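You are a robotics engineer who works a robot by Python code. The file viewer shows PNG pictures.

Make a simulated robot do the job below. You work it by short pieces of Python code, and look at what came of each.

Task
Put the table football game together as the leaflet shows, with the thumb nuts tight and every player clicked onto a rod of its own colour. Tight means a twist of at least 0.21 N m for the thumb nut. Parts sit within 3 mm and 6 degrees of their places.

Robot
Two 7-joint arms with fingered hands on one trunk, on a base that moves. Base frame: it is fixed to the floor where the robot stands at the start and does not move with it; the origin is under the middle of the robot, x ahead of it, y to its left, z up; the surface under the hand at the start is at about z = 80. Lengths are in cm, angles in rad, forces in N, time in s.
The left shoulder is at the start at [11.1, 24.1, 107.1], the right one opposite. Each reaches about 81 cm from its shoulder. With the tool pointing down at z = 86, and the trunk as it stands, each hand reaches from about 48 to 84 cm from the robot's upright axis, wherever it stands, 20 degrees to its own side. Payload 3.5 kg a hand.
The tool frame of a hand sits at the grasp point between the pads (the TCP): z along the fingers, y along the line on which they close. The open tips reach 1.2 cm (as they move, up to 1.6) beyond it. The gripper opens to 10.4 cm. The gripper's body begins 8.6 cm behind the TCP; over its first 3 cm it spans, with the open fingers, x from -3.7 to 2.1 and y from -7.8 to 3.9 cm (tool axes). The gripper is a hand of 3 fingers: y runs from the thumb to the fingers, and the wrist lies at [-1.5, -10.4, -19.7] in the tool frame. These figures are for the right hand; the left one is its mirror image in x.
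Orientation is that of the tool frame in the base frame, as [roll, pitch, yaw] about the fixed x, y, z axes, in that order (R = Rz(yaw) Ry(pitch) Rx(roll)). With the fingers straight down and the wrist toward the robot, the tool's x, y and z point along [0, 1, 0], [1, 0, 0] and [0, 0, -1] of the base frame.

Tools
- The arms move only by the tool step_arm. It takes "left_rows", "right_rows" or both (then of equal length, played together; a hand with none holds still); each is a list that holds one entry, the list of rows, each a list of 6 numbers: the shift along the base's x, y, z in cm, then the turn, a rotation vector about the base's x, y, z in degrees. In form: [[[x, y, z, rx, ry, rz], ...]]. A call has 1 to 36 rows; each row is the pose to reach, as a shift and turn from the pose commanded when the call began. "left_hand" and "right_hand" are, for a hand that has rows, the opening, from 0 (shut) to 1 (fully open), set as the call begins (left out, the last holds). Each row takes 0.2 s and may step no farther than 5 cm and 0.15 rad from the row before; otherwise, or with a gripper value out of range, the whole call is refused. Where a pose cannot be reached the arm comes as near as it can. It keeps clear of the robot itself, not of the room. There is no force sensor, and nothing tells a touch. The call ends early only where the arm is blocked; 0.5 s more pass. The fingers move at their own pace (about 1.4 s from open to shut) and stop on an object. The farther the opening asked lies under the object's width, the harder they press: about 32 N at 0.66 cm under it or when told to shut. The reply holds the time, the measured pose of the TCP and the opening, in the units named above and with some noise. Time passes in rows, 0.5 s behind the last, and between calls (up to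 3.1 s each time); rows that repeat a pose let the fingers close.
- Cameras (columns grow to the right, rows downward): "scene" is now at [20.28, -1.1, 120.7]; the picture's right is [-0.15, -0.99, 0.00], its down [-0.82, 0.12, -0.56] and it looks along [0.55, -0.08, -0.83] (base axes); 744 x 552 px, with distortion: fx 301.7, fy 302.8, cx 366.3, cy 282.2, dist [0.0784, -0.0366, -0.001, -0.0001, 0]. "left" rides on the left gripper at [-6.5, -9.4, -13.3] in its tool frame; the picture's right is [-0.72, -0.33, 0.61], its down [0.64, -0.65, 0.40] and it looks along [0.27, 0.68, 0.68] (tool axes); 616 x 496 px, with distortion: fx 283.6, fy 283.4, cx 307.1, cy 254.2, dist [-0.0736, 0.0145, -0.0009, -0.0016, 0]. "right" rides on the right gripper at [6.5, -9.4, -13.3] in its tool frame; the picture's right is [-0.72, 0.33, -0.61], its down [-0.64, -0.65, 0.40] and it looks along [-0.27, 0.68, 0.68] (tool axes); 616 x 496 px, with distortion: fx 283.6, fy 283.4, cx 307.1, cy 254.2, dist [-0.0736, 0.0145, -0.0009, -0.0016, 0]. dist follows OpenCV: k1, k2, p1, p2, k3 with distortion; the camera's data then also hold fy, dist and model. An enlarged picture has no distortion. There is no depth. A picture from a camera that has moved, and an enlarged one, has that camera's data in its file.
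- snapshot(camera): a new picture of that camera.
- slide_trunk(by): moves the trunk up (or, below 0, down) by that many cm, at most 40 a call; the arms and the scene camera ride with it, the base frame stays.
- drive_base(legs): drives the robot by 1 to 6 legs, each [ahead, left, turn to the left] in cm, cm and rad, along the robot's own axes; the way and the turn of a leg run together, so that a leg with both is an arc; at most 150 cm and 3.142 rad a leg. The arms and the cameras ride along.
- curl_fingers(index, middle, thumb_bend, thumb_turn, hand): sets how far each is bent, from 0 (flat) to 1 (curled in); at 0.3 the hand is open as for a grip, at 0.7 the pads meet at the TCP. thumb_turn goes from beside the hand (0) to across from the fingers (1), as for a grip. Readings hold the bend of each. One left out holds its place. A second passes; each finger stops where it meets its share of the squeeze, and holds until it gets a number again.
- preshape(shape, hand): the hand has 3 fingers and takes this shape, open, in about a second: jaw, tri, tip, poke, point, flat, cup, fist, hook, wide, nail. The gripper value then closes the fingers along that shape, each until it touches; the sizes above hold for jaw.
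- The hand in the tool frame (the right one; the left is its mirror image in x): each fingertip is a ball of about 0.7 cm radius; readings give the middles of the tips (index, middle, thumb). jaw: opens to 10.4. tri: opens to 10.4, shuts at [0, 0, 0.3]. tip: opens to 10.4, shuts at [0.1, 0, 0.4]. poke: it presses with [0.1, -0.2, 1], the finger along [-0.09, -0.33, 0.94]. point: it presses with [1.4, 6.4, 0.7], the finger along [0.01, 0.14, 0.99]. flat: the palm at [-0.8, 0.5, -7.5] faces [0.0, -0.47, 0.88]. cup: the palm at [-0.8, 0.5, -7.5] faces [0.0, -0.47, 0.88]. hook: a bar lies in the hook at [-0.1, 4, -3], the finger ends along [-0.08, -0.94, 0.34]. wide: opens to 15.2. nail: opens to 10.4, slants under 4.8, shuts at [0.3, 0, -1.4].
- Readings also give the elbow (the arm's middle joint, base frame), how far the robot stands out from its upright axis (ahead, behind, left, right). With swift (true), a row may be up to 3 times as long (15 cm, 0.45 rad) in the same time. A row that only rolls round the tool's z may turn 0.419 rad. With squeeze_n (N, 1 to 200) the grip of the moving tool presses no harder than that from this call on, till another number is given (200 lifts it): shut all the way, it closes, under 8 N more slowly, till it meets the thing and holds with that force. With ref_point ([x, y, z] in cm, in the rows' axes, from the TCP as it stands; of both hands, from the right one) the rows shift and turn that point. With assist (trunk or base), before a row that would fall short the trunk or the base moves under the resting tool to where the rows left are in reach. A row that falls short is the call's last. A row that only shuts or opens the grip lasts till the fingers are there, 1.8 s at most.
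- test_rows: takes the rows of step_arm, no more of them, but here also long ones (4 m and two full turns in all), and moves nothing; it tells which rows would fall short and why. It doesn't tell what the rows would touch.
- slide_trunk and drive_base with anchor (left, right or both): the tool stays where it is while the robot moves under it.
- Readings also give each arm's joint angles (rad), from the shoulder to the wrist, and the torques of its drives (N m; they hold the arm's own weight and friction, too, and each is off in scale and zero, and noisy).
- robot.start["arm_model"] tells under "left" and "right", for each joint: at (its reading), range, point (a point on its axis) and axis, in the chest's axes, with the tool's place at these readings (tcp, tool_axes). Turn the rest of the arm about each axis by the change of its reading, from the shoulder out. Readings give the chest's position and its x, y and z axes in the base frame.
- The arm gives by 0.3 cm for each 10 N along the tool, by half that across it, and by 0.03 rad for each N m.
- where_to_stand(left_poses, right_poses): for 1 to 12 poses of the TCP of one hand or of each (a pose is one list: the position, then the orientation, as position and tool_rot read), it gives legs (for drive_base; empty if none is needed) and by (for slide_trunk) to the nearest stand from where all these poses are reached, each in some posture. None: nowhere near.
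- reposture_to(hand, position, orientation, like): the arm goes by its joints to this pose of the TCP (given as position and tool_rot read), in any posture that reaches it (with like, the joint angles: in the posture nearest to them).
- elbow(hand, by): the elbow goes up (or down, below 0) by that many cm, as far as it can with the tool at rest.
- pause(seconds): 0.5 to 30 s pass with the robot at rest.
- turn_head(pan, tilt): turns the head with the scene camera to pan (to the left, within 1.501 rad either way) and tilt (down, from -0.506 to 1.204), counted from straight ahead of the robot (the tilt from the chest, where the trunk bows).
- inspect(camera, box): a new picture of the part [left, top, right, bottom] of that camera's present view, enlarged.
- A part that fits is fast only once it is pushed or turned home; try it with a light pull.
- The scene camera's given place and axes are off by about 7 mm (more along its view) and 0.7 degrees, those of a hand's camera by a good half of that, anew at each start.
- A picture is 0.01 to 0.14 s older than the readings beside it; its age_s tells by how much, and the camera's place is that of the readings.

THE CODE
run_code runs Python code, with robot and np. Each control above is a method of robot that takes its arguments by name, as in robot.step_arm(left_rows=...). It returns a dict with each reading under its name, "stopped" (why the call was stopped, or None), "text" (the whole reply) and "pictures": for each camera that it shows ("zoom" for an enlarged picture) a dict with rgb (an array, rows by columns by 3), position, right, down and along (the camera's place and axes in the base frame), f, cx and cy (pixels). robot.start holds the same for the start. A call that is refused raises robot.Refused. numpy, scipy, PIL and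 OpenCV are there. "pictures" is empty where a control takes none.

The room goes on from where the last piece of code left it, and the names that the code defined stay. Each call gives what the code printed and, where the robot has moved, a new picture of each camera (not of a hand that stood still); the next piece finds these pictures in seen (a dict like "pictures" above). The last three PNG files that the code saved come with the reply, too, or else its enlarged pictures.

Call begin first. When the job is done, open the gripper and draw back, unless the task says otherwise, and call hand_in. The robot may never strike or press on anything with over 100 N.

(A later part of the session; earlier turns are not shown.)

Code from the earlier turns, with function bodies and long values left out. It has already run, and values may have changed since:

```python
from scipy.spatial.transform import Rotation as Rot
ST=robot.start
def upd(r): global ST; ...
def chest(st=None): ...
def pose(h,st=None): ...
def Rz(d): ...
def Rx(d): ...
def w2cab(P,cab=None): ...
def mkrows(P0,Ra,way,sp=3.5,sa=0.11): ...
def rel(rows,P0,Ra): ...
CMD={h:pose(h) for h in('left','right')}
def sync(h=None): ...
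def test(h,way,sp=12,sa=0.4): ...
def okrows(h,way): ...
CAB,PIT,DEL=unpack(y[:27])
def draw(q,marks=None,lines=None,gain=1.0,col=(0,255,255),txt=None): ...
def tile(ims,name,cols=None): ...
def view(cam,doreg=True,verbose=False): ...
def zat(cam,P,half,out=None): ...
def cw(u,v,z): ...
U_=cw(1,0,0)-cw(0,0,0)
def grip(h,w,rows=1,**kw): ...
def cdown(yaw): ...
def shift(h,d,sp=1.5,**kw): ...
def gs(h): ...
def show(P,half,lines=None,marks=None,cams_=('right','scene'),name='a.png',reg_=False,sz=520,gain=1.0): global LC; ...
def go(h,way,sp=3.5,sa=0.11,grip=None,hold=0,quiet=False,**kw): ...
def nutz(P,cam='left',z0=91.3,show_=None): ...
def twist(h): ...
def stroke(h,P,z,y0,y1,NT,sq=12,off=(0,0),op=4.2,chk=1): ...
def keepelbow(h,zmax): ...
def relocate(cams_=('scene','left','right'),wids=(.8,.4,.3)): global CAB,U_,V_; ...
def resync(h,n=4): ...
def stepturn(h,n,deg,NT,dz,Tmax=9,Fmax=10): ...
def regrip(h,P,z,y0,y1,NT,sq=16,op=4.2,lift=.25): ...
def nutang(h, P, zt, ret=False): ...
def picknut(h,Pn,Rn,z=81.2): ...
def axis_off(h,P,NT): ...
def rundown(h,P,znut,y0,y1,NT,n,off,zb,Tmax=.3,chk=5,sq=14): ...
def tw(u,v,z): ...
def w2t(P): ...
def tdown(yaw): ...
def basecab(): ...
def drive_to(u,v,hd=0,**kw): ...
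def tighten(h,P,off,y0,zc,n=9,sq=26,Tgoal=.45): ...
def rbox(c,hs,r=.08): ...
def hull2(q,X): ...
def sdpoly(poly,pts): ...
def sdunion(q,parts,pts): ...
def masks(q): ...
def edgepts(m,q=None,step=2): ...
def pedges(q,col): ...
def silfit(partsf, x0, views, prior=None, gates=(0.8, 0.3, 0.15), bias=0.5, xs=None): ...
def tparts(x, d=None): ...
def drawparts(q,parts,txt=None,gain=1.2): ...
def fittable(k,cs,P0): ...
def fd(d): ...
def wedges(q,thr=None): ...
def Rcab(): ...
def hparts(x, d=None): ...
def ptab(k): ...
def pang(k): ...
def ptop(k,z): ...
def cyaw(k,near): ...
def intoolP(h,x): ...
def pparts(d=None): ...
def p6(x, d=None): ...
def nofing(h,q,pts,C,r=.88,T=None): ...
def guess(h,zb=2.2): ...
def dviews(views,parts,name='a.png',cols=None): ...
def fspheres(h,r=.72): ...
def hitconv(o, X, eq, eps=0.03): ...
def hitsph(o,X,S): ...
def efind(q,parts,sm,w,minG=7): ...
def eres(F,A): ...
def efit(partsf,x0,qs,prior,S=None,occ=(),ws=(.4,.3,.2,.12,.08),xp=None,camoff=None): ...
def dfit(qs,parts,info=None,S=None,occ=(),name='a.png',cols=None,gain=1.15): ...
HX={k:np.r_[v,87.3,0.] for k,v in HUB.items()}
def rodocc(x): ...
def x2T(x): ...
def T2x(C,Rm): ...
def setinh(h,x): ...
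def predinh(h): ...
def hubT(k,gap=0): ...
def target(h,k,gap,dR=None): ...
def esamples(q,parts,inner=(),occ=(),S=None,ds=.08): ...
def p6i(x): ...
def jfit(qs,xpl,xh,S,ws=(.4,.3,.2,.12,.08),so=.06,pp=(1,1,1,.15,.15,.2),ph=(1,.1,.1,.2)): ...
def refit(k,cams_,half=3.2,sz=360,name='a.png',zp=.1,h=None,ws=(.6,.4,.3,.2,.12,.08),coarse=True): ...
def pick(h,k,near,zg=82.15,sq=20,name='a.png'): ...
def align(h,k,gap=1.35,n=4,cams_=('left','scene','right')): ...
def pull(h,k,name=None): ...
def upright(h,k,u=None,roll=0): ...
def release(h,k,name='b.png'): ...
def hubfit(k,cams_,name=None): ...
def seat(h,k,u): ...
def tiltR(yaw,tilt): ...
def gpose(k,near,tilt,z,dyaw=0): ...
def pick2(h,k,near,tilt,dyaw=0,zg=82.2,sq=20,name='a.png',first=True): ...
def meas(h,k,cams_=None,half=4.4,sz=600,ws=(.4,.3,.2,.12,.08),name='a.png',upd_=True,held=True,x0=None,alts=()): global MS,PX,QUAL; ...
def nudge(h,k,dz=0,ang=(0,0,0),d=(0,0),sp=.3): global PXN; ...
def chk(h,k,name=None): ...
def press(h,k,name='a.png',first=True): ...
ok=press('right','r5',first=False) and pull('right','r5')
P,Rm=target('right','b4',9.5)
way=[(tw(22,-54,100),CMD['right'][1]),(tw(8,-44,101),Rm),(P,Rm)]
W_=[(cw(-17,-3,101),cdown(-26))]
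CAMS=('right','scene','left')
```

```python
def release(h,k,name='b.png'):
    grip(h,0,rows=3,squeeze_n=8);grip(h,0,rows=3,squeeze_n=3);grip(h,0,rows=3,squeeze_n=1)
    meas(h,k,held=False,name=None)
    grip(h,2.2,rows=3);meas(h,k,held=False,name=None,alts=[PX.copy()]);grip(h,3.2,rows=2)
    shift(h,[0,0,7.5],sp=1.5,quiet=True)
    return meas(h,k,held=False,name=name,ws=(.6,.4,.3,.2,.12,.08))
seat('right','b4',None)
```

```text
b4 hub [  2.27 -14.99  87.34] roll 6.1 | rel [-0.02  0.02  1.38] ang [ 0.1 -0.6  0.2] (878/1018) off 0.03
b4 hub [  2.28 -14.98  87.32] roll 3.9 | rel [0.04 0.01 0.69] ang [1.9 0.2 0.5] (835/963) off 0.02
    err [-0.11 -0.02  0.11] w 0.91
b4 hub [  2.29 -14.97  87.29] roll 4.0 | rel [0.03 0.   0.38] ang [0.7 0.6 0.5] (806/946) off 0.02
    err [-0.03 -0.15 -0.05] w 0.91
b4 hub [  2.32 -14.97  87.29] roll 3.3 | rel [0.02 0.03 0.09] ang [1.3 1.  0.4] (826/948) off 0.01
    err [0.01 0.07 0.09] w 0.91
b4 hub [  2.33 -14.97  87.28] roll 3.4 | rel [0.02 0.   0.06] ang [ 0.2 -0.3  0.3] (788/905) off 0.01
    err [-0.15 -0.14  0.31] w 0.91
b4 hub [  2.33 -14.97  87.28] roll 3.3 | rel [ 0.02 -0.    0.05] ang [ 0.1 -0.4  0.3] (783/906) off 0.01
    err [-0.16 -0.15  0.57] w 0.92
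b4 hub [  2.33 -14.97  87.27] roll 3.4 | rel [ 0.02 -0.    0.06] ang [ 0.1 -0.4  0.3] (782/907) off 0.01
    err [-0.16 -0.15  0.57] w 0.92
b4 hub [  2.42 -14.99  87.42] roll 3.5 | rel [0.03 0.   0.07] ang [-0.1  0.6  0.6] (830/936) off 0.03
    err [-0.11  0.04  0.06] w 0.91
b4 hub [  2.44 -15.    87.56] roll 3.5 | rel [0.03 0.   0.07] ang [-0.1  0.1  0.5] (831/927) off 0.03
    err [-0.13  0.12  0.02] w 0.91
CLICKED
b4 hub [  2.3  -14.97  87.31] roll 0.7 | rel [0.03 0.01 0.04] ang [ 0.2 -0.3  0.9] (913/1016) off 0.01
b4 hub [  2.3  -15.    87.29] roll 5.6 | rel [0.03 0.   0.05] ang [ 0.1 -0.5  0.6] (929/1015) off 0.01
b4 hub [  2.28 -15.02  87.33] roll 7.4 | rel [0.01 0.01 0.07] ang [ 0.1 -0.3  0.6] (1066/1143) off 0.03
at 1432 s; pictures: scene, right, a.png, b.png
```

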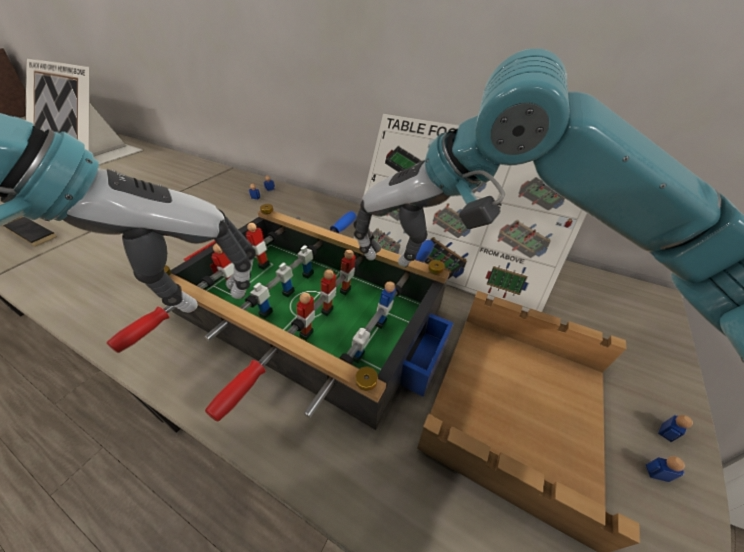

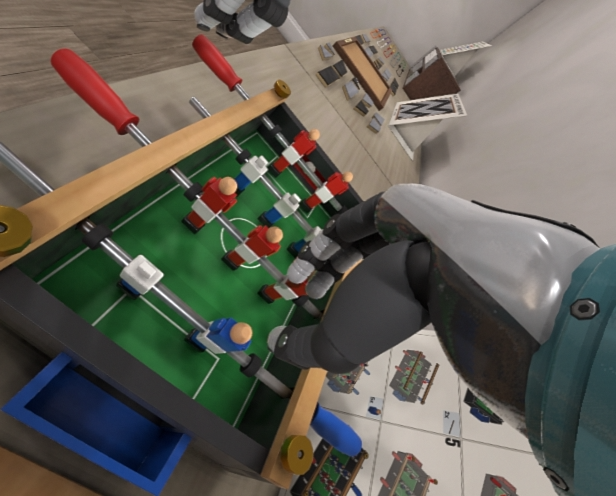

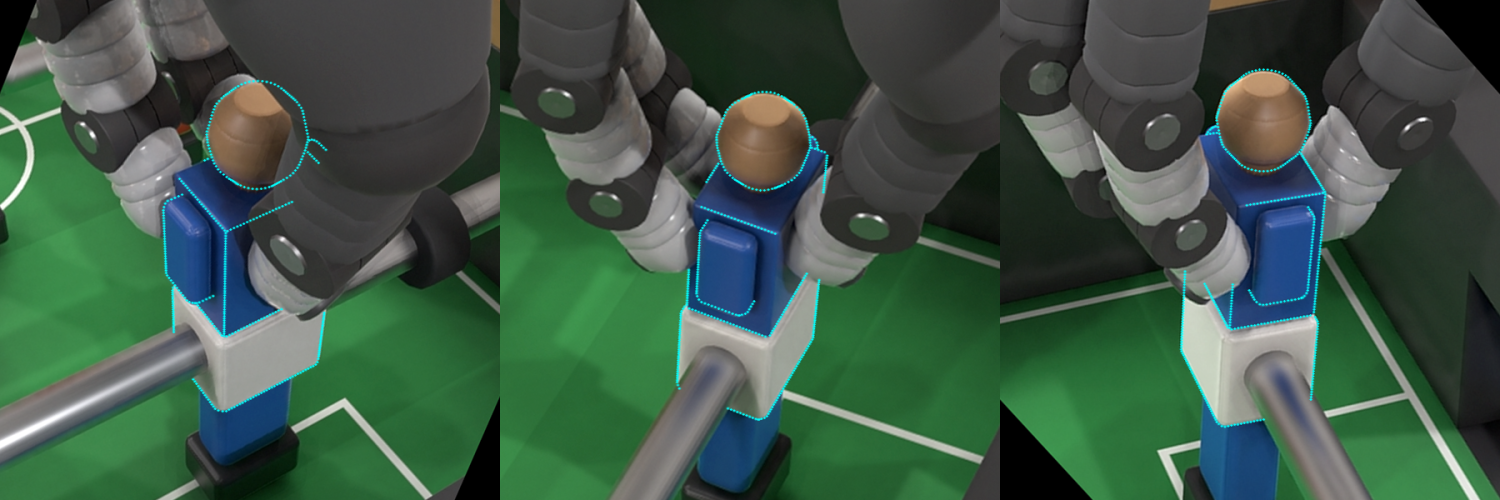

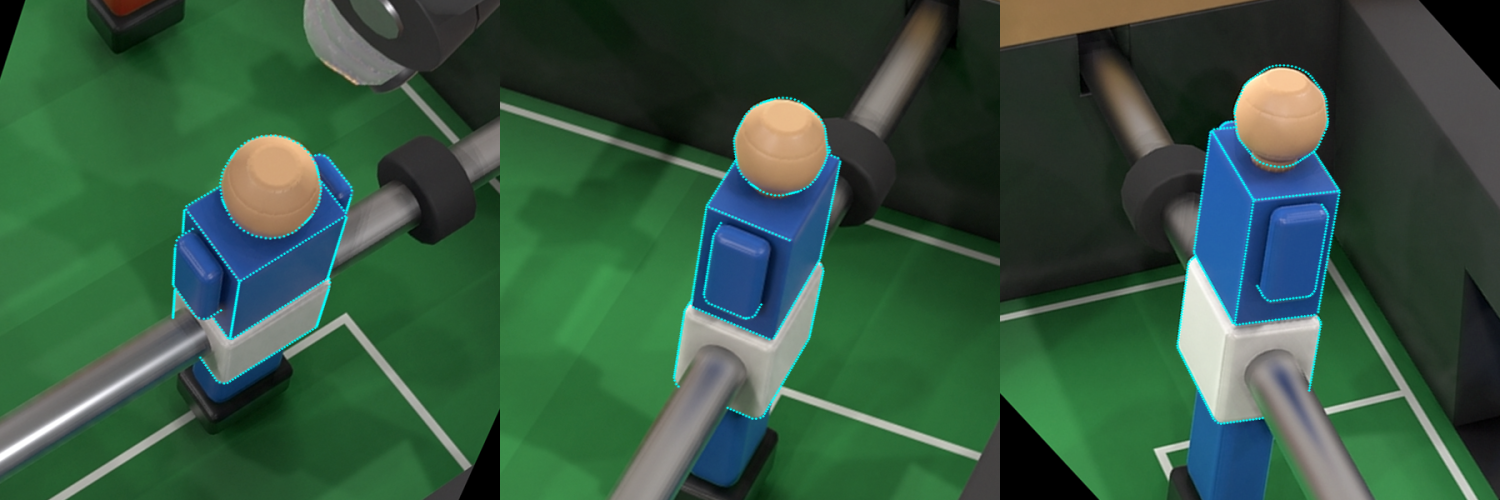

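```python
relocate()
print('end now',w2t(cw(24.2-1.7,-15,87.3)),'centred',w2t(cw(24.2,-15,87.3)))
way=[(cw(2,-17,102),CMD['right'][1]),(tw(20,-46,100),tdown(100)),(tw(30.5,-49,92),tiltR(92,-5))]
assert okrows('right',way)
go('right',way)
q=view('right',True);print(w2t(q['position']))
c_=zat('right',cw(22,-15,87.3),7,800)
L_=[[tw(23.53+.58*(z-87.3),v,z) for z in(82,95)] for v in(-15,-39)]
tile([draw(c_,lines=L_,marks=[cw(22.5,-15,87.3),cw(24.2,-15,87.3)])],'a.png')
```

```text
cab 46.74 -7.01 9.44 n=311 rms 0.052
end now [ 21.85 -15.4   87.3 ] centred [ 23.55 -15.42  87.3 ]
right at [ 31.76 -48.5   91.83] err [ 0.12 -0.01 -0.17] [-0.02 -0.05  0.06] w 3.27
[ 23.36 -58.92 104.88]
at 1436 s; pictures: scene, right, a.png
```

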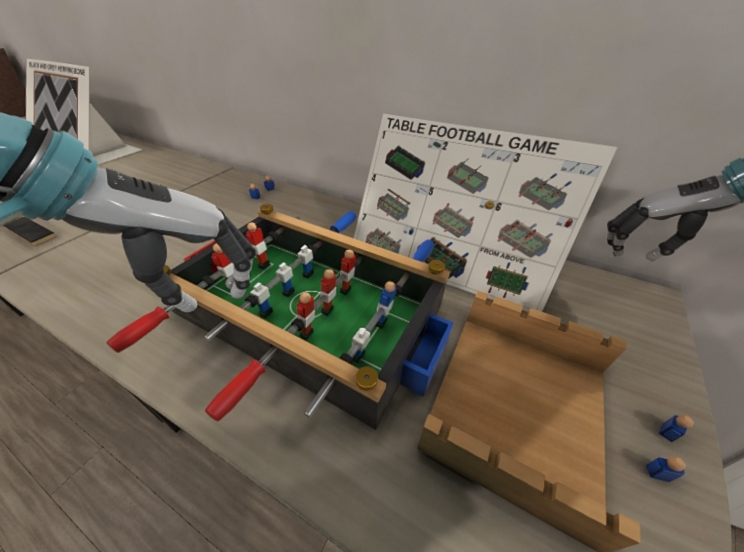

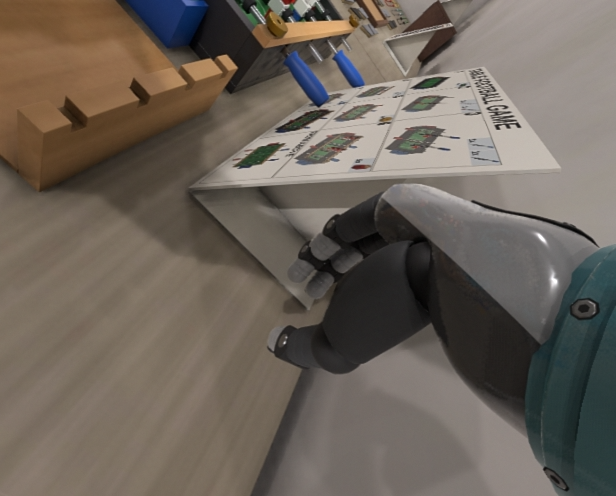

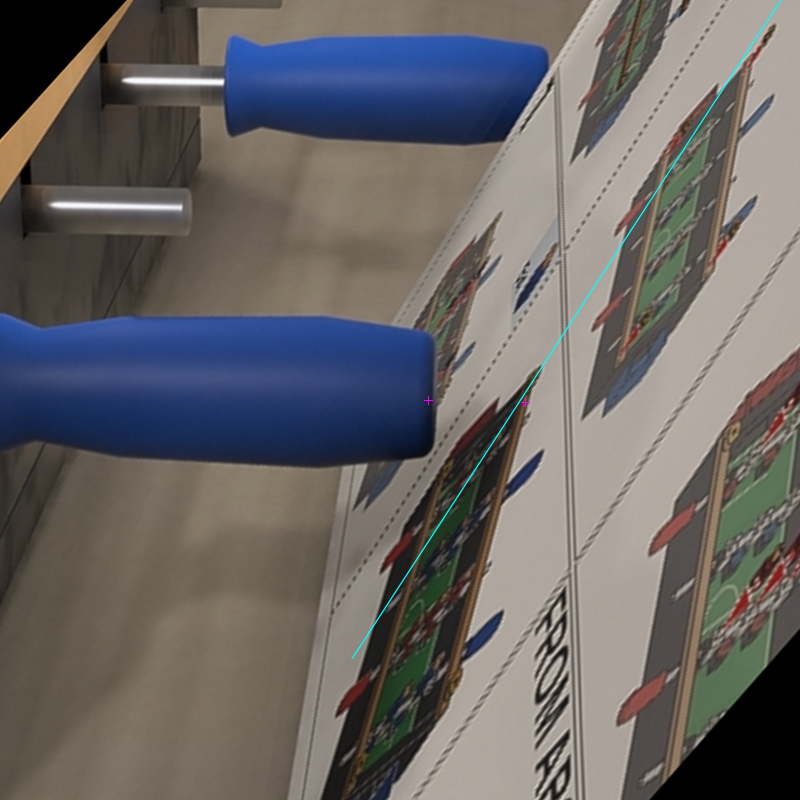

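```python
way=[(tw(20,-48,98),tdown(92)),(cw(-4,-24,99),cdown(90)),(cw(-6.5,-20.9,94),cdown(90))]
assert okrows('right',way)
go('right',way);resync('right')
L_=[[cw(u,v,88.25) for u in(-10,4)] for v in(-20.15,-21.35,-22.4)]
show(cw(-6,-20.9,88.25),6,lines=L_,cams_=('right','left'),reg_=True,sz=600,gain=1.4)
```

```text
right at [ -6.59 -20.95  93.93] err [-0.08 -0.07 -0.07] [-0.24  0.19 -0.01] w 3.27
resync [-0.14 -0.04  0.03] [0.04 0.03 0.04] [-0.21  0.2  -0.01]
at 1442 s; pictures: scene, right, a.png
```

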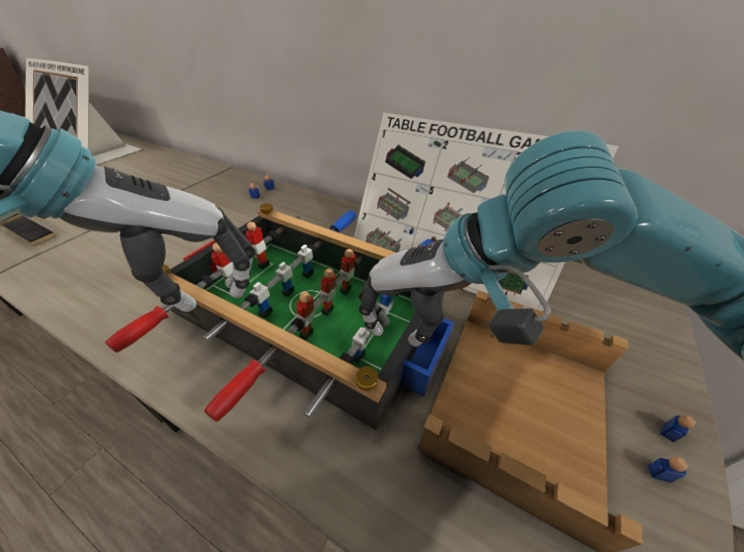

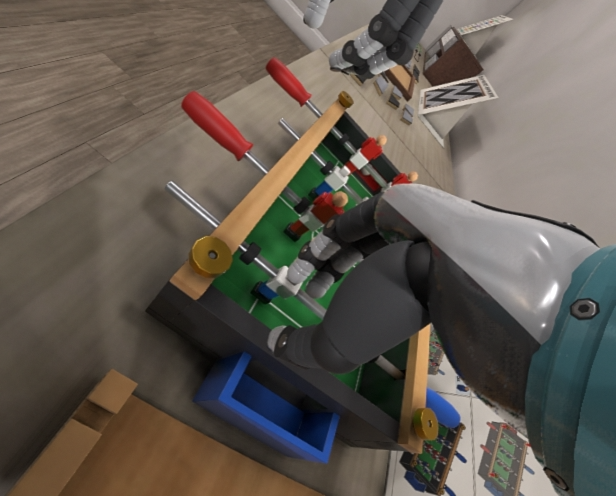

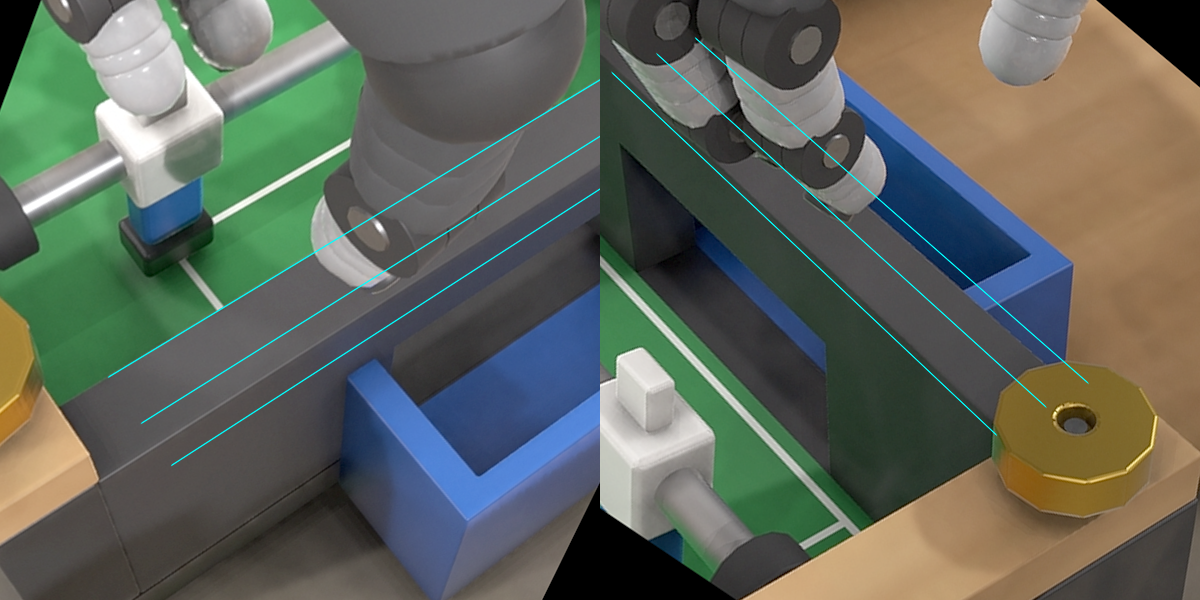

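```python
grip('right',3.0,squeeze_n=20)
go('right',[(cw(-6.5,-21.0,91),cdown(90)),(cw(-6.5,-21.0,87.85),cdown(90))],sp=1.2)
grip('right',0,rows=3,squeeze_n=8);grip('right',0,rows=3,squeeze_n=28);gs('right');print(twist('right'))
CABp=dict(CAB);Cp=cw(0,14,88);P0_,R0_=CMD['right']
def cabpull(a): return (Cp+Rz(a)@(P0_-Cp),Rz(a)@R0_)
for a in(-.9,-1.8):
    go('right',cabpull(a),sp=.2);print(twist('right'));relocate(('scene','left'),wids=(1.2,.6,.3))
print(w2t(cw(24.2,-15,87.3)))
```

```text
right at [ -6.41 -21.07  87.86] err [ 0.1  -0.05  0.01] [ 0.12 -0.15  0.11] w 3.1
right w 1.07 tips [[0.94, 1.22, 0.39], [-1.05, 1.22, 0.38], [-0.02, -1.52, 0.32]] tq [9.72, 2.15, 5.14, 1.17, -0.37, 0.21, 0.03]
(np.float64(0.048688497992106776), array([-0.99,  1.52, -0.71]))
right at [ -6.52 -20.91  87.85] err [0.53 0.08 0.  ] [ 0.39 -0.46  0.21] w 1.02
(np.float64(0.0976334837367697), array([ 6.14,  2.92, -1.98]))
cab 46.82 -6.99 9.53 n=162 rms 0.078
right at [ -6.76 -20.94  87.85] err [ 0.97 -0.01  0.  ] [ 0.29 -0.66 -0.38] w 1.01
(np.float64(0.04708076554109345), array([13.25,  4.15, -3.15]))
cab 46.78 -6.97 9.44 n=167 rms 0.058
[ 23.6  -15.39  87.3 ]
at 1449 s; pictures: scene, right
```

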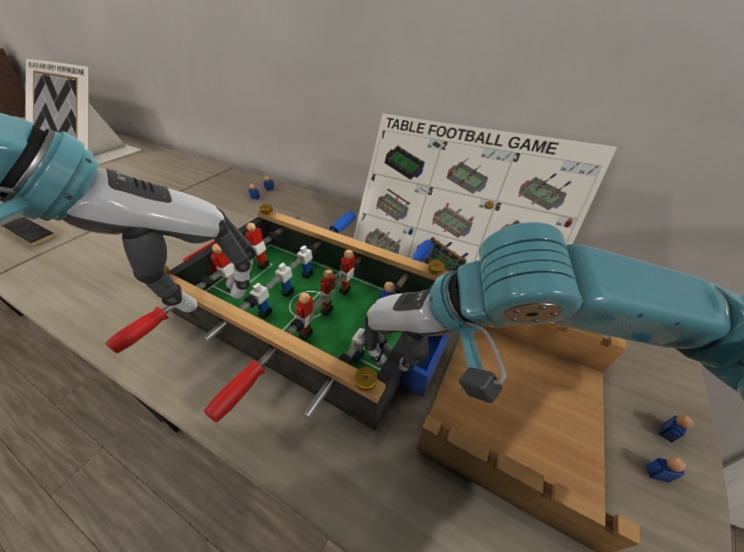

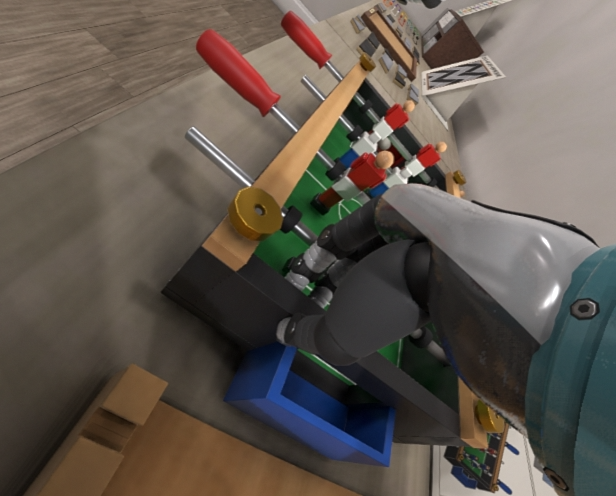

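```python
for a in(-2.4,-3.0,-3.6):
    Pc,Rc=cabpull(a);Pa,Ra=CMD['right']
    r=upd(robot.step_arm(right_rows=rel(mkrows(Pa,Ra,[(Pc,Rc)],.15,.05),Pa,Ra)));CMD['right']=(Pc,Rc)
    P,Rm=pose('right');F=twist('right')[1];relocate(('scene','left'),wids=(1.2,.6,.3))
    print(r['stopped'],'tcp',w2cab(P),'lag',Rcab().T@(P-Pc),'F',F,'w',ST['right_gripper_width'],'end',w2t(cw(24.2,-15,87.3)))
    if r['stopped'] or F[0]>28 or w2cab(P)[0]<-7.6:break
```

```text
cab 46.64 -6.97 9.00 n=170 rms 0.063
None tcp [ -6.89 -20.96  87.88] lag [ 0.83 -0.15  0.03] F [14.97  4.39 -3.41] w 1.0 end [ 23.35 -15.55  87.3 ]
cab 46.49 -6.98 8.53 n=169 rms 0.064
None tcp [ -6.85 -20.8   87.87] lag [0.9  0.   0.02] F [15.02  3.88 -3.15] w 0.95 end [ 23.07 -15.73  87.3 ]
cab 46.39 -6.96 8.21 n=172 rms 0.053
None tcp [ -7.01 -20.96  87.76] lag [ 0.9  -0.16 -0.09] F [14.58  2.69 -2.49] w 1.02 end [ 22.89 -15.83  87.3 ]
at 1451 s; pictures: scene, right
```

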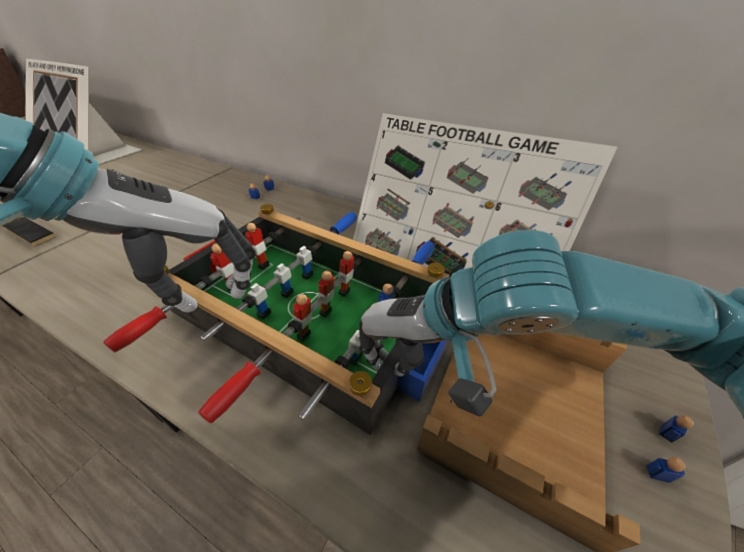

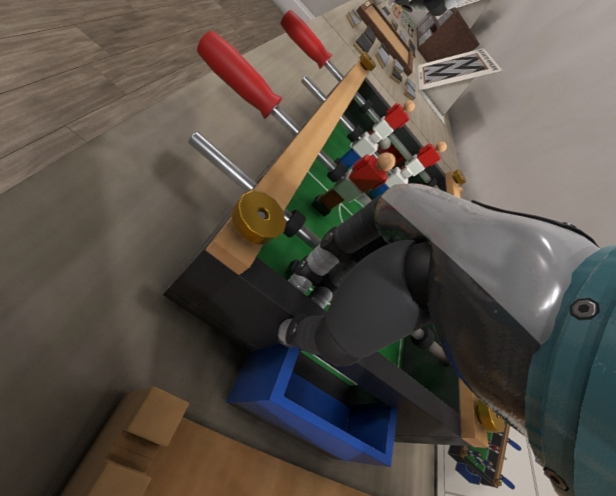

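```python
for a in(-4.2,-4.8,-5.2):
    Pc,Rc=cabpull(a);Pa,Ra=CMD['right']
    r=upd(robot.step_arm(right_rows=rel(mkrows(Pa,Ra,[(Pc,Rc)],.15,.05),Pa,Ra)));CMD['right']=(Pc,Rc)
    P,Rm=pose('right');F=twist('right')[1];relocate(('scene','left'),wids=(1.2,.6,.3));en=w2t(cw(24.2,-15,87.3))
    print(r['stopped'],'tcp',w2cab(P),'lag',Rcab().T@(P-Pc),'F',F,'w',ST['right_gripper_width'],'end',en)
    if r['stopped'] or F[0]>28 or w2cab(P)[0]<-7.8 or en[0]<22.35:break
P,Rm=pose('right');go('right',(P+U_*.15,cdown(90)),sp=.3);print(twist('right'))
grip('right',0,rows=2,squeeze_n=6);grip('right',3.1,rows=2)
shift('right',[0,0,10],sp=1.5)
relocate()
print(w2t(cw(0,0,80)),w2t(cw(24.2,-15,87.3)),w2t(cw(-24.5,-5,87.3)))
for k in ['b4','b5']:hubfit(k,('right','scene','left'))
```

```text
cab 46.22 -6.99 7.66 n=165 rms 0.059
None tcp [ -7.03 -20.89  87.85] lag [ 0.87 -0.1   0.  ] F [14.98  3.81 -3.11] w 1.01 end [ 22.56 -16.05  87.3 ]
cab 46.09 -6.99 7.16 n=169 rms 0.061
None tcp [ -7.05 -20.82  87.87] lag [ 0.9  -0.03  0.02] F [14.9   3.7  -3.04] w 0.94 end [ 22.29 -16.23  87.3 ]
right at [ -6.71 -20.86  87.89] err [ 0.19 -0.02  0.02] [ 0.03 -0.46  0.49] w 0.98
(np.float64(0.21159037250733226), array([ 1.5 ,  4.64, -2.52]))
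right at [ -6.61 -20.86  97.91] err [0.29 0.   0.04] [ 0.06 -0.22  0.2 ] w 2.97
cab 46.08 -6.94 7.18 n=202 rms 0.059
[-1.05  0.13 80.  ] [ 22.3  -16.16  87.3 ] [-25.79  -3.54  87.3 ]
b4 [  2.78 -15.    87.23] roll 7.4 189 328
b5 [ -5.26 -15.02  87.27] roll 7.2 395 484
at 1458 s; pictures: scene, right, 2703_zoom.png, 2705_zoom.png, 2707_zoom.png
```

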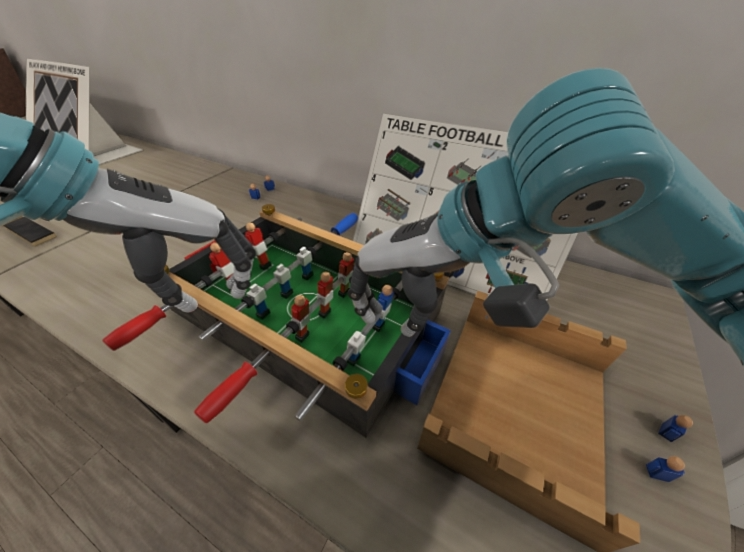

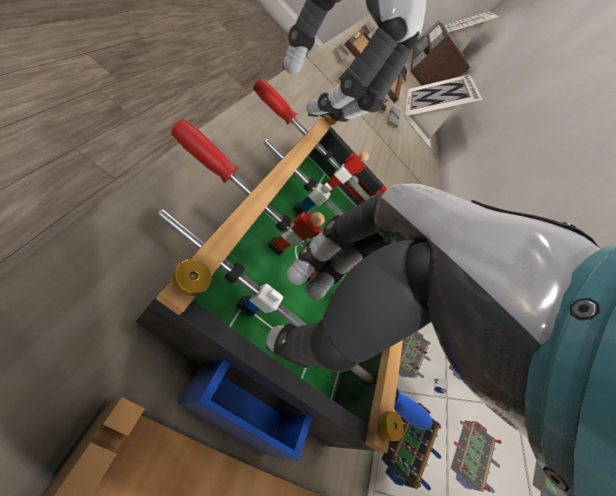

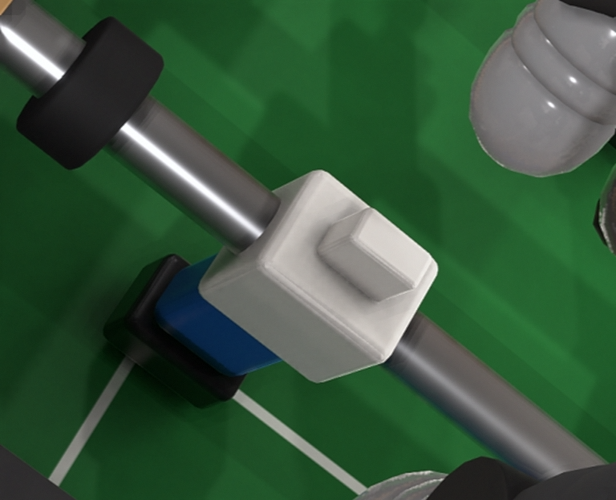

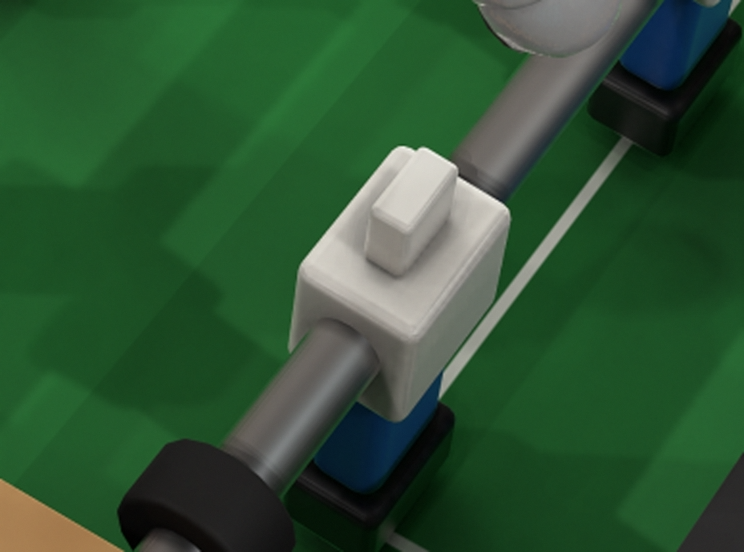

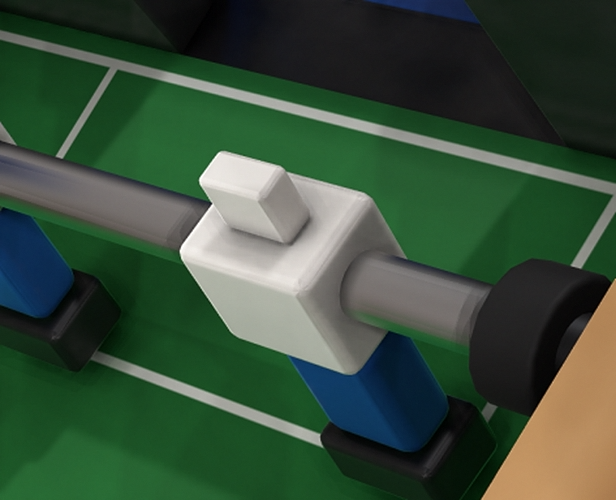

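```python
way=[(cw(-4,-24,102),cdown(90)),(tw(5,-52,100),tdown(75)),(ptop('B4',90),tdown(70.2))]
assert okrows('right',way)
go('right',way);resync('right')
assert refit('B4',['right'],h='right',name=None)>.7
pick2('right','B4',70,0)
W_=[(cw(-22,-3,101),cdown(-30))]
if okrows('left',W_): go('left',W_)
P,Rm=target('right','b5',9.5)
way=[(tw(5,-52,101),CMD['right'][1]),(cw(-4,-28,101),Rm),(P,Rm)]
assert okrows('right',way)
go('right',way);resync('right')
assert hubfit('b5',CAMS)>.6
go('right',target('right','b5',2.6),sp=2)
meas('right','b5',name='b.png',ws=(.6,.4,.3,.2,.12,.08))
```

```text
right at [  9.97 -56.83  89.97] err [ 0.06 -0.04 -0.03] [ 0.32 -0.05  0.08] w 2.97
resync [ 0.15 -0.04  0.14] [0.04 0.13 0.02] [ 0.25 -0.1   0.08]
B4 [  5.66 -57.07  80.  ] dz 0.01 wide -19.5 240 256
B4 [  5.79 -57.11  80.  ] dz -0.07 wide -20.1 211 220
B4 [  5.66 -57.04  80.  ] dz 0.03 wide -21.0 215 307
in tool [0.04 0.01 0.33]
right w 0.99 tips [[0.79, 1.14, 0.41], [-0.82, 1.24, 0.44], [0.08, -1.32, 0.33]] tq [-0.96, 3.26, 4.81, 0.44, 0.3, 0.33, 0.11]
right w 0.96 tips [[0.79, 1.14, 0.41], [-0.82, 1.24, 0.44], [0.08, -1.32, 0.33]] tq [-0.87, 3.39, 5.21, -0.78, 0.46, 0.27, 0.05]
left at [-21.81  -2.96 101.03] err [0.19 0.06 0.03] [-0.19  0.3   0.37] w 3.11
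right at [ -5.47 -16.56  99.91] err [-0.2  -0.1  -0.07] [ 0.09 -0.22 -0.04] w 0.96
resync [-0.06 -0.07 -0.08] [0.05 0.05 0.06] [ 0.1  -0.26 -0.03]
b5 [ -5.26 -15.02  87.27] roll 7.2 437 501
right at [ -5.43 -15.47  93.13] err [-0.19  0.12 -0.  ] [-0.26  0.08 -0.04] w 0.95
b5 hub [ -5.34 -15.05  87.36] roll 7.0 | rel [0.01 0.31 2.55] ang [-1.5 -0.8  0. ] (1012/1166) off 0.05
at 1479 s; pictures: scene, right, left, a.png, b.png
```

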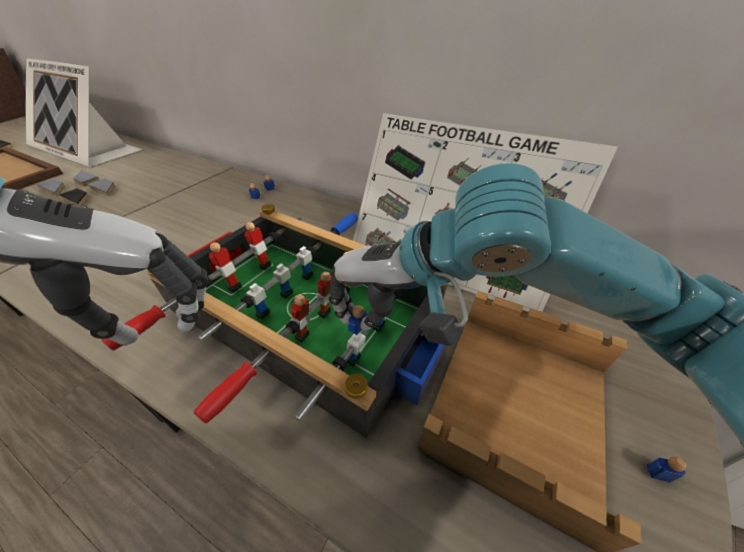

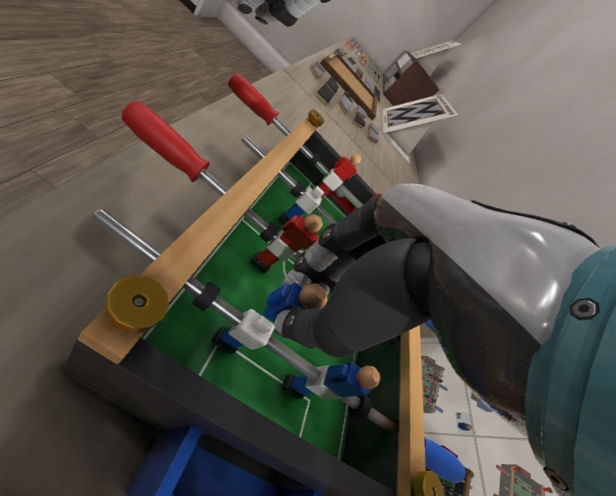

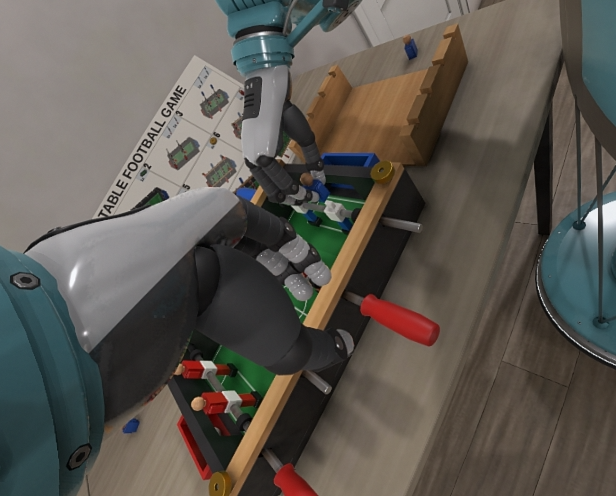

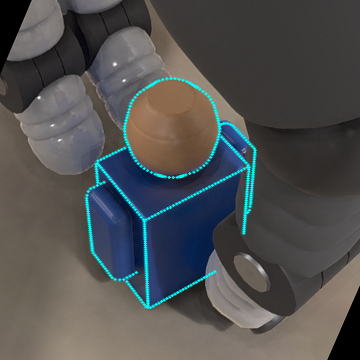

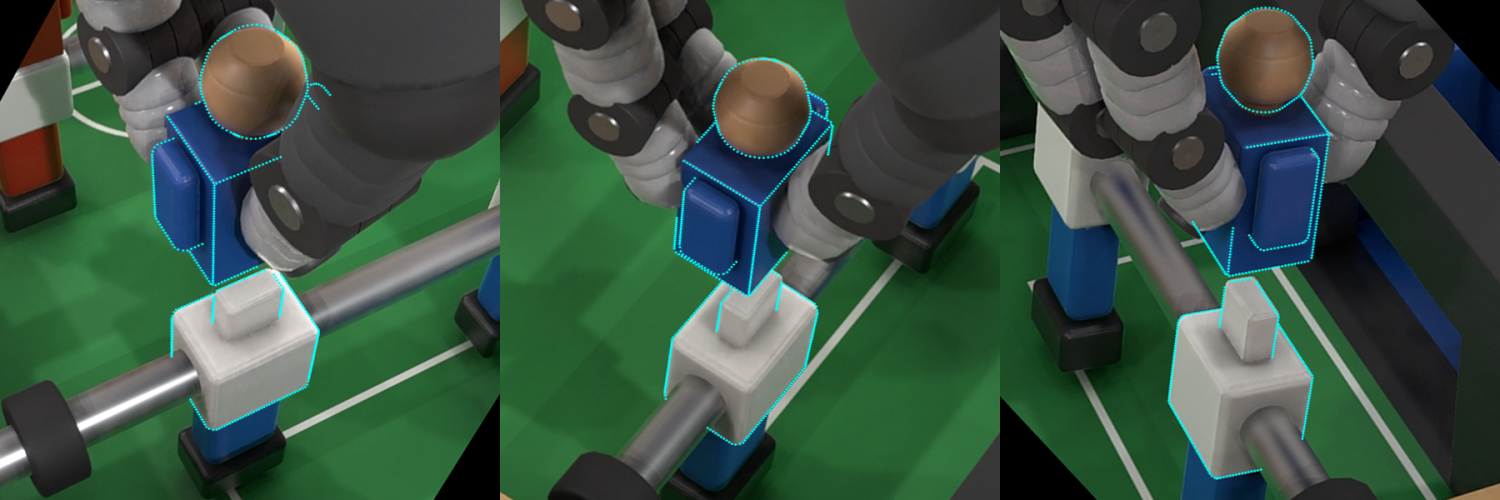

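```python
ok=align('right','b5',cams_=CAMS) and press('right','b5') and pull('right','b5')
if ok:
    upright('right','b5',-4.0,roll=-4)
    meas('right','b5',held=False,name=None)
    print(twist('right'))
    release('right','b5')
```

```text
b5 hub [ -5.32 -15.05  87.34] roll 7.2 | rel [0.04 0.08 1.43] ang [-0.4 -0.2  0. ] (874/997) off 0.04
b5 hub [ -5.32 -15.05  87.34] roll 7.2 | rel [ 0.09 -0.01  1.35] ang [-0.1  0.1 -0.4] (888/1007) off 0.04
b5 hub [ -5.32 -15.05  87.32] roll 7.2 | rel [ 0.   -0.02  1.34] ang [ 0.3 -0.1  0.3] (830/984) off 0.04
b5 hub [ -5.32 -15.04  87.31] roll 7.3 | rel [-0.   -0.03  0.78] ang [ 0.1 -0.8 -0.1] (785/906) off 0.04
    err [-0.06  0.   -0.03] w 0.96
b5 hub [ -5.32 -15.04  87.3 ] roll 6.0 | rel [-0.    0.01  0.57] ang [ 1.3 -0.2 -0.3] (786/892) off 0.03
    err [-0.04  0.24  0.13] w 0.96
b5 hub [ -5.31 -15.03  87.28] roll 7.8 | rel [-0.   -0.03  0.28] ang [-1.2 -0.1  0.1] (768/871) off 0.04
    err [-0.05  0.08  0.05] w 0.96
b5 hub [ -5.32 -15.02  87.27] roll 6.1 | rel [ 0.02 -0.01  0.06] ang [ 0.7 -0.3  0.2] (775/880) off 0.02
    err [ 0.01  0.19 -0.04] w 0.96
b5 hub [ -5.33 -15.02  87.26] roll 5.8 | rel [ 0.02 -0.01  0.05] ang [ 0.7 -0.2 -0. ] (736/850) off 0.03
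    err [-0.08  0.05  0.42] w 0.97
b5 hub [ -5.33 -15.02  87.27] roll 5.8 | rel [ 0.02 -0.01  0.06] ang [ 0.7 -0.3  0. ] (730/854) off 0.03
    err [-0.08  0.03  0.7 ] w 0.97
b5 hub [ -5.33 -15.02  87.26] roll 5.8 | rel [ 0.02 -0.01  0.06] ang [ 0.6 -0.3  0.2] (739/858) off 0.03
    err [-0.08  0.03  0.7 ] w 0.97
b5 hub [ -5.34 -15.04  87.32] roll 6.3 | rel [ 0.02 -0.01  0.06] ang [0.5 0.  0.1] (761/872) off 0.04
    err [-0.01  0.2  -0.08] w 0.95
b5 hub [ -5.37 -15.04  87.49] roll 6.4 | rel [ 0.03 -0.01  0.08] ang [ 0.2  0.6 -0.2] (760/866) off 0.06
    err [-0.    0.12  0.09] w 0.95
CLICKED
b5 hub [ -3.95 -15.04  87.4 ] roll -3.8 | rel [ 0.02 -0.    0.07] ang [0.6 0.2 0. ] (810/935) off 0.03
(np.float64(0.03672668765051099), array([-0.07,  1.83, -0.94]))
b5 hub [ -3.98 -15.08  87.4 ] roll -2.8 | rel [ 0.02 -0.    0.06] ang [ 0.7  0.1 -0.1] (827/986) off 0.02
b5 hub [ -4.   -15.06  87.32] roll -7.8 | rel [0.01 0.   0.06] ang [ 0.8 -0.3  0. ] (909/1030) off 0.04
b5 hub [ -3.99 -15.06  87.31] roll -7.5 | rel [-0.    0.01  0.07] ang [ 0.4 -0.2 -0.1] (1017/1083) off 0.05
at 1499 s; pictures: scene, right, a.png, b.png
```

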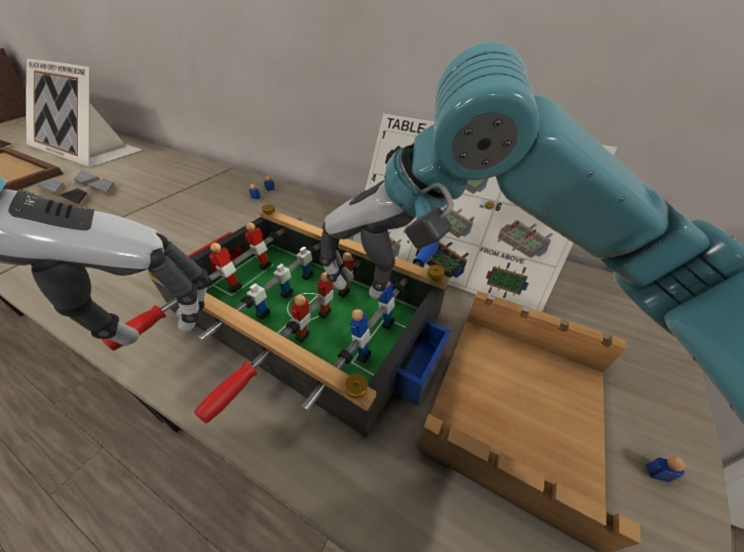

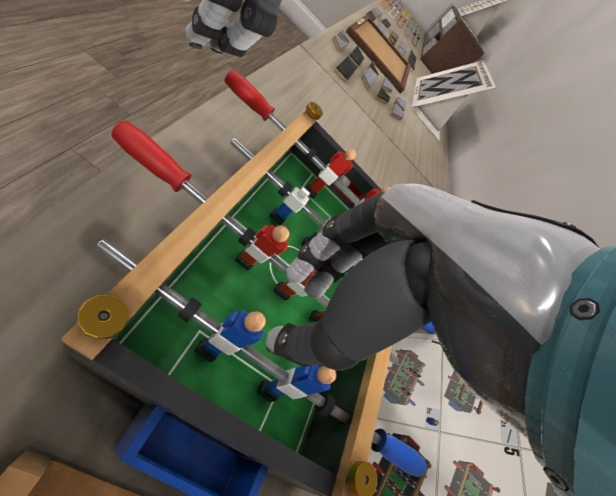

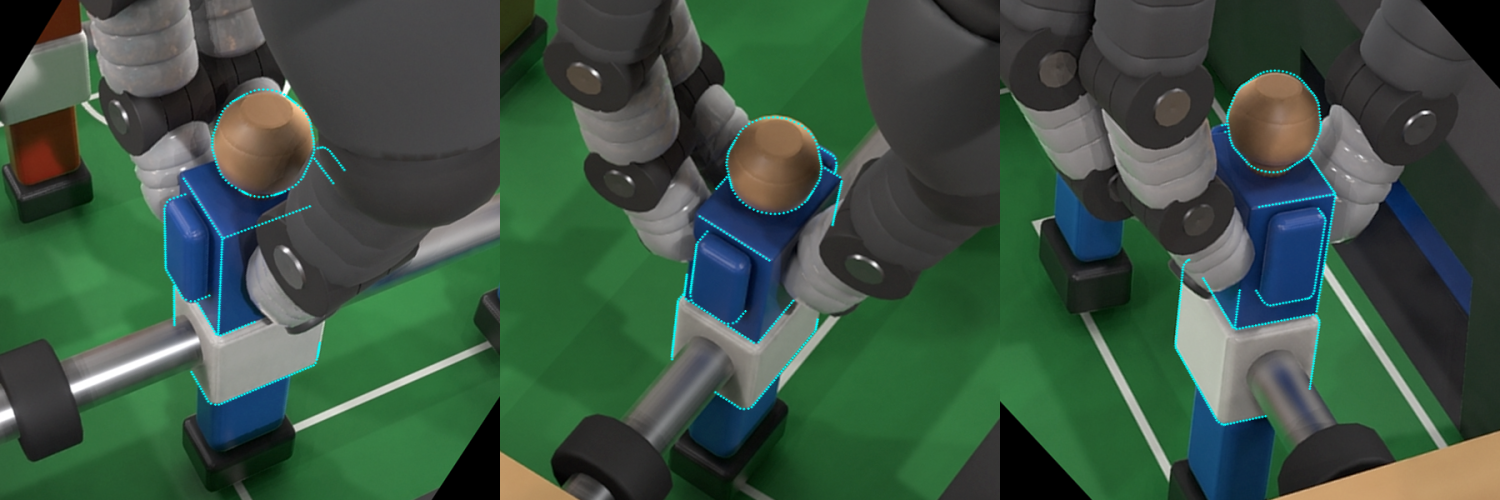

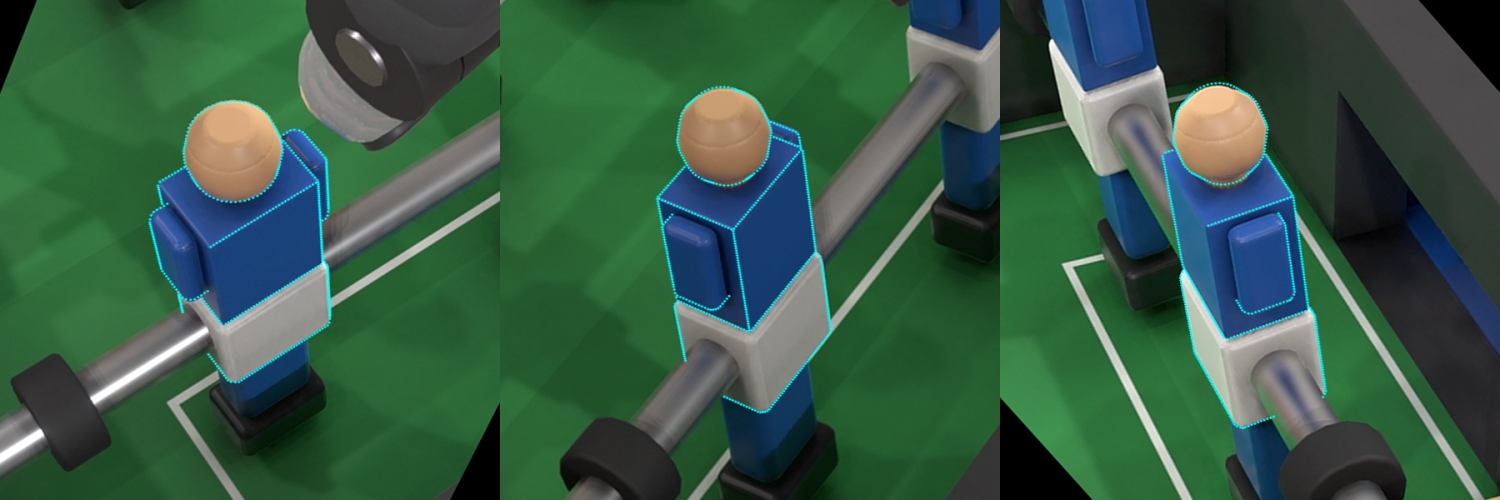

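```python
go('right',[(cw(-4,-17,102),cdown(90)),(tw(6,-45,101),tdown(60))])
r=upd(robot.slide_trunk(by=8.2));sync()
drive_to(*basecab()[0],15)
print(w2t(chest()[0]),[w2t(pose(h)[0]) for h in ('left','right')])
way=[(ptop('B5',100),tdown(15.3)),(ptop('B5',90),tdown(15.3))]
print(test('right',way+[(ptop('B5',82.2),tdown(15.3))])[:300])
assert okrows('right',way)
go('right',way);resync('right')
assert refit('B5',['right'],h='right',name=None)>.7
pick2('right','B5',15,0)
shift('right',[0,0,10],sp=3)
```

```text
right at [  9.48 -44.48 101.02] err [-0.03  0.2   0.02] [0.4  0.16 0.19] w 2.77
base None (array([-47.53, -40.92]), 15.4) chest [-41.94 -39.64 117.72]
[-41.94 -39.64 117.72] [array([ -8.72, -15.36, 109.01]), array([ -0.35, -66.89, 109.27])]
right hand would fall short: row 2, 3 (row 2: joint 4 at its end (1 is at the shoulder); short by 1.2 cm and 0.035 rad; another posture of the arm reaches the last pose; with assist the robot looks for a place from which the rows are in reach)
right fingertips at the last pose, as now bent (base fra
TEST: right hand would fall short: row 2, 3 (row 2: joint 4 at its end (1 is at the shoulder); short by 1.2 cm and 0.035 rad; another posture of the arm reaches the last pose; with assist the robot looks for a place from which the rows are in reach)
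right fingertips at the last pose, as now bent (base frame): [[57.7, -59.8, 89.5], [58.5, -61.4, 89.5], [53.9, -62.7, 89.5]]
Traceback (most recent call last):
  File "code175", line 7, in <module>
    assert okrows('right',way)
           ~~~~~~^^^^^^^^^^^^^
AssertionError
at 1505 s; pictures: scene, right, left
```

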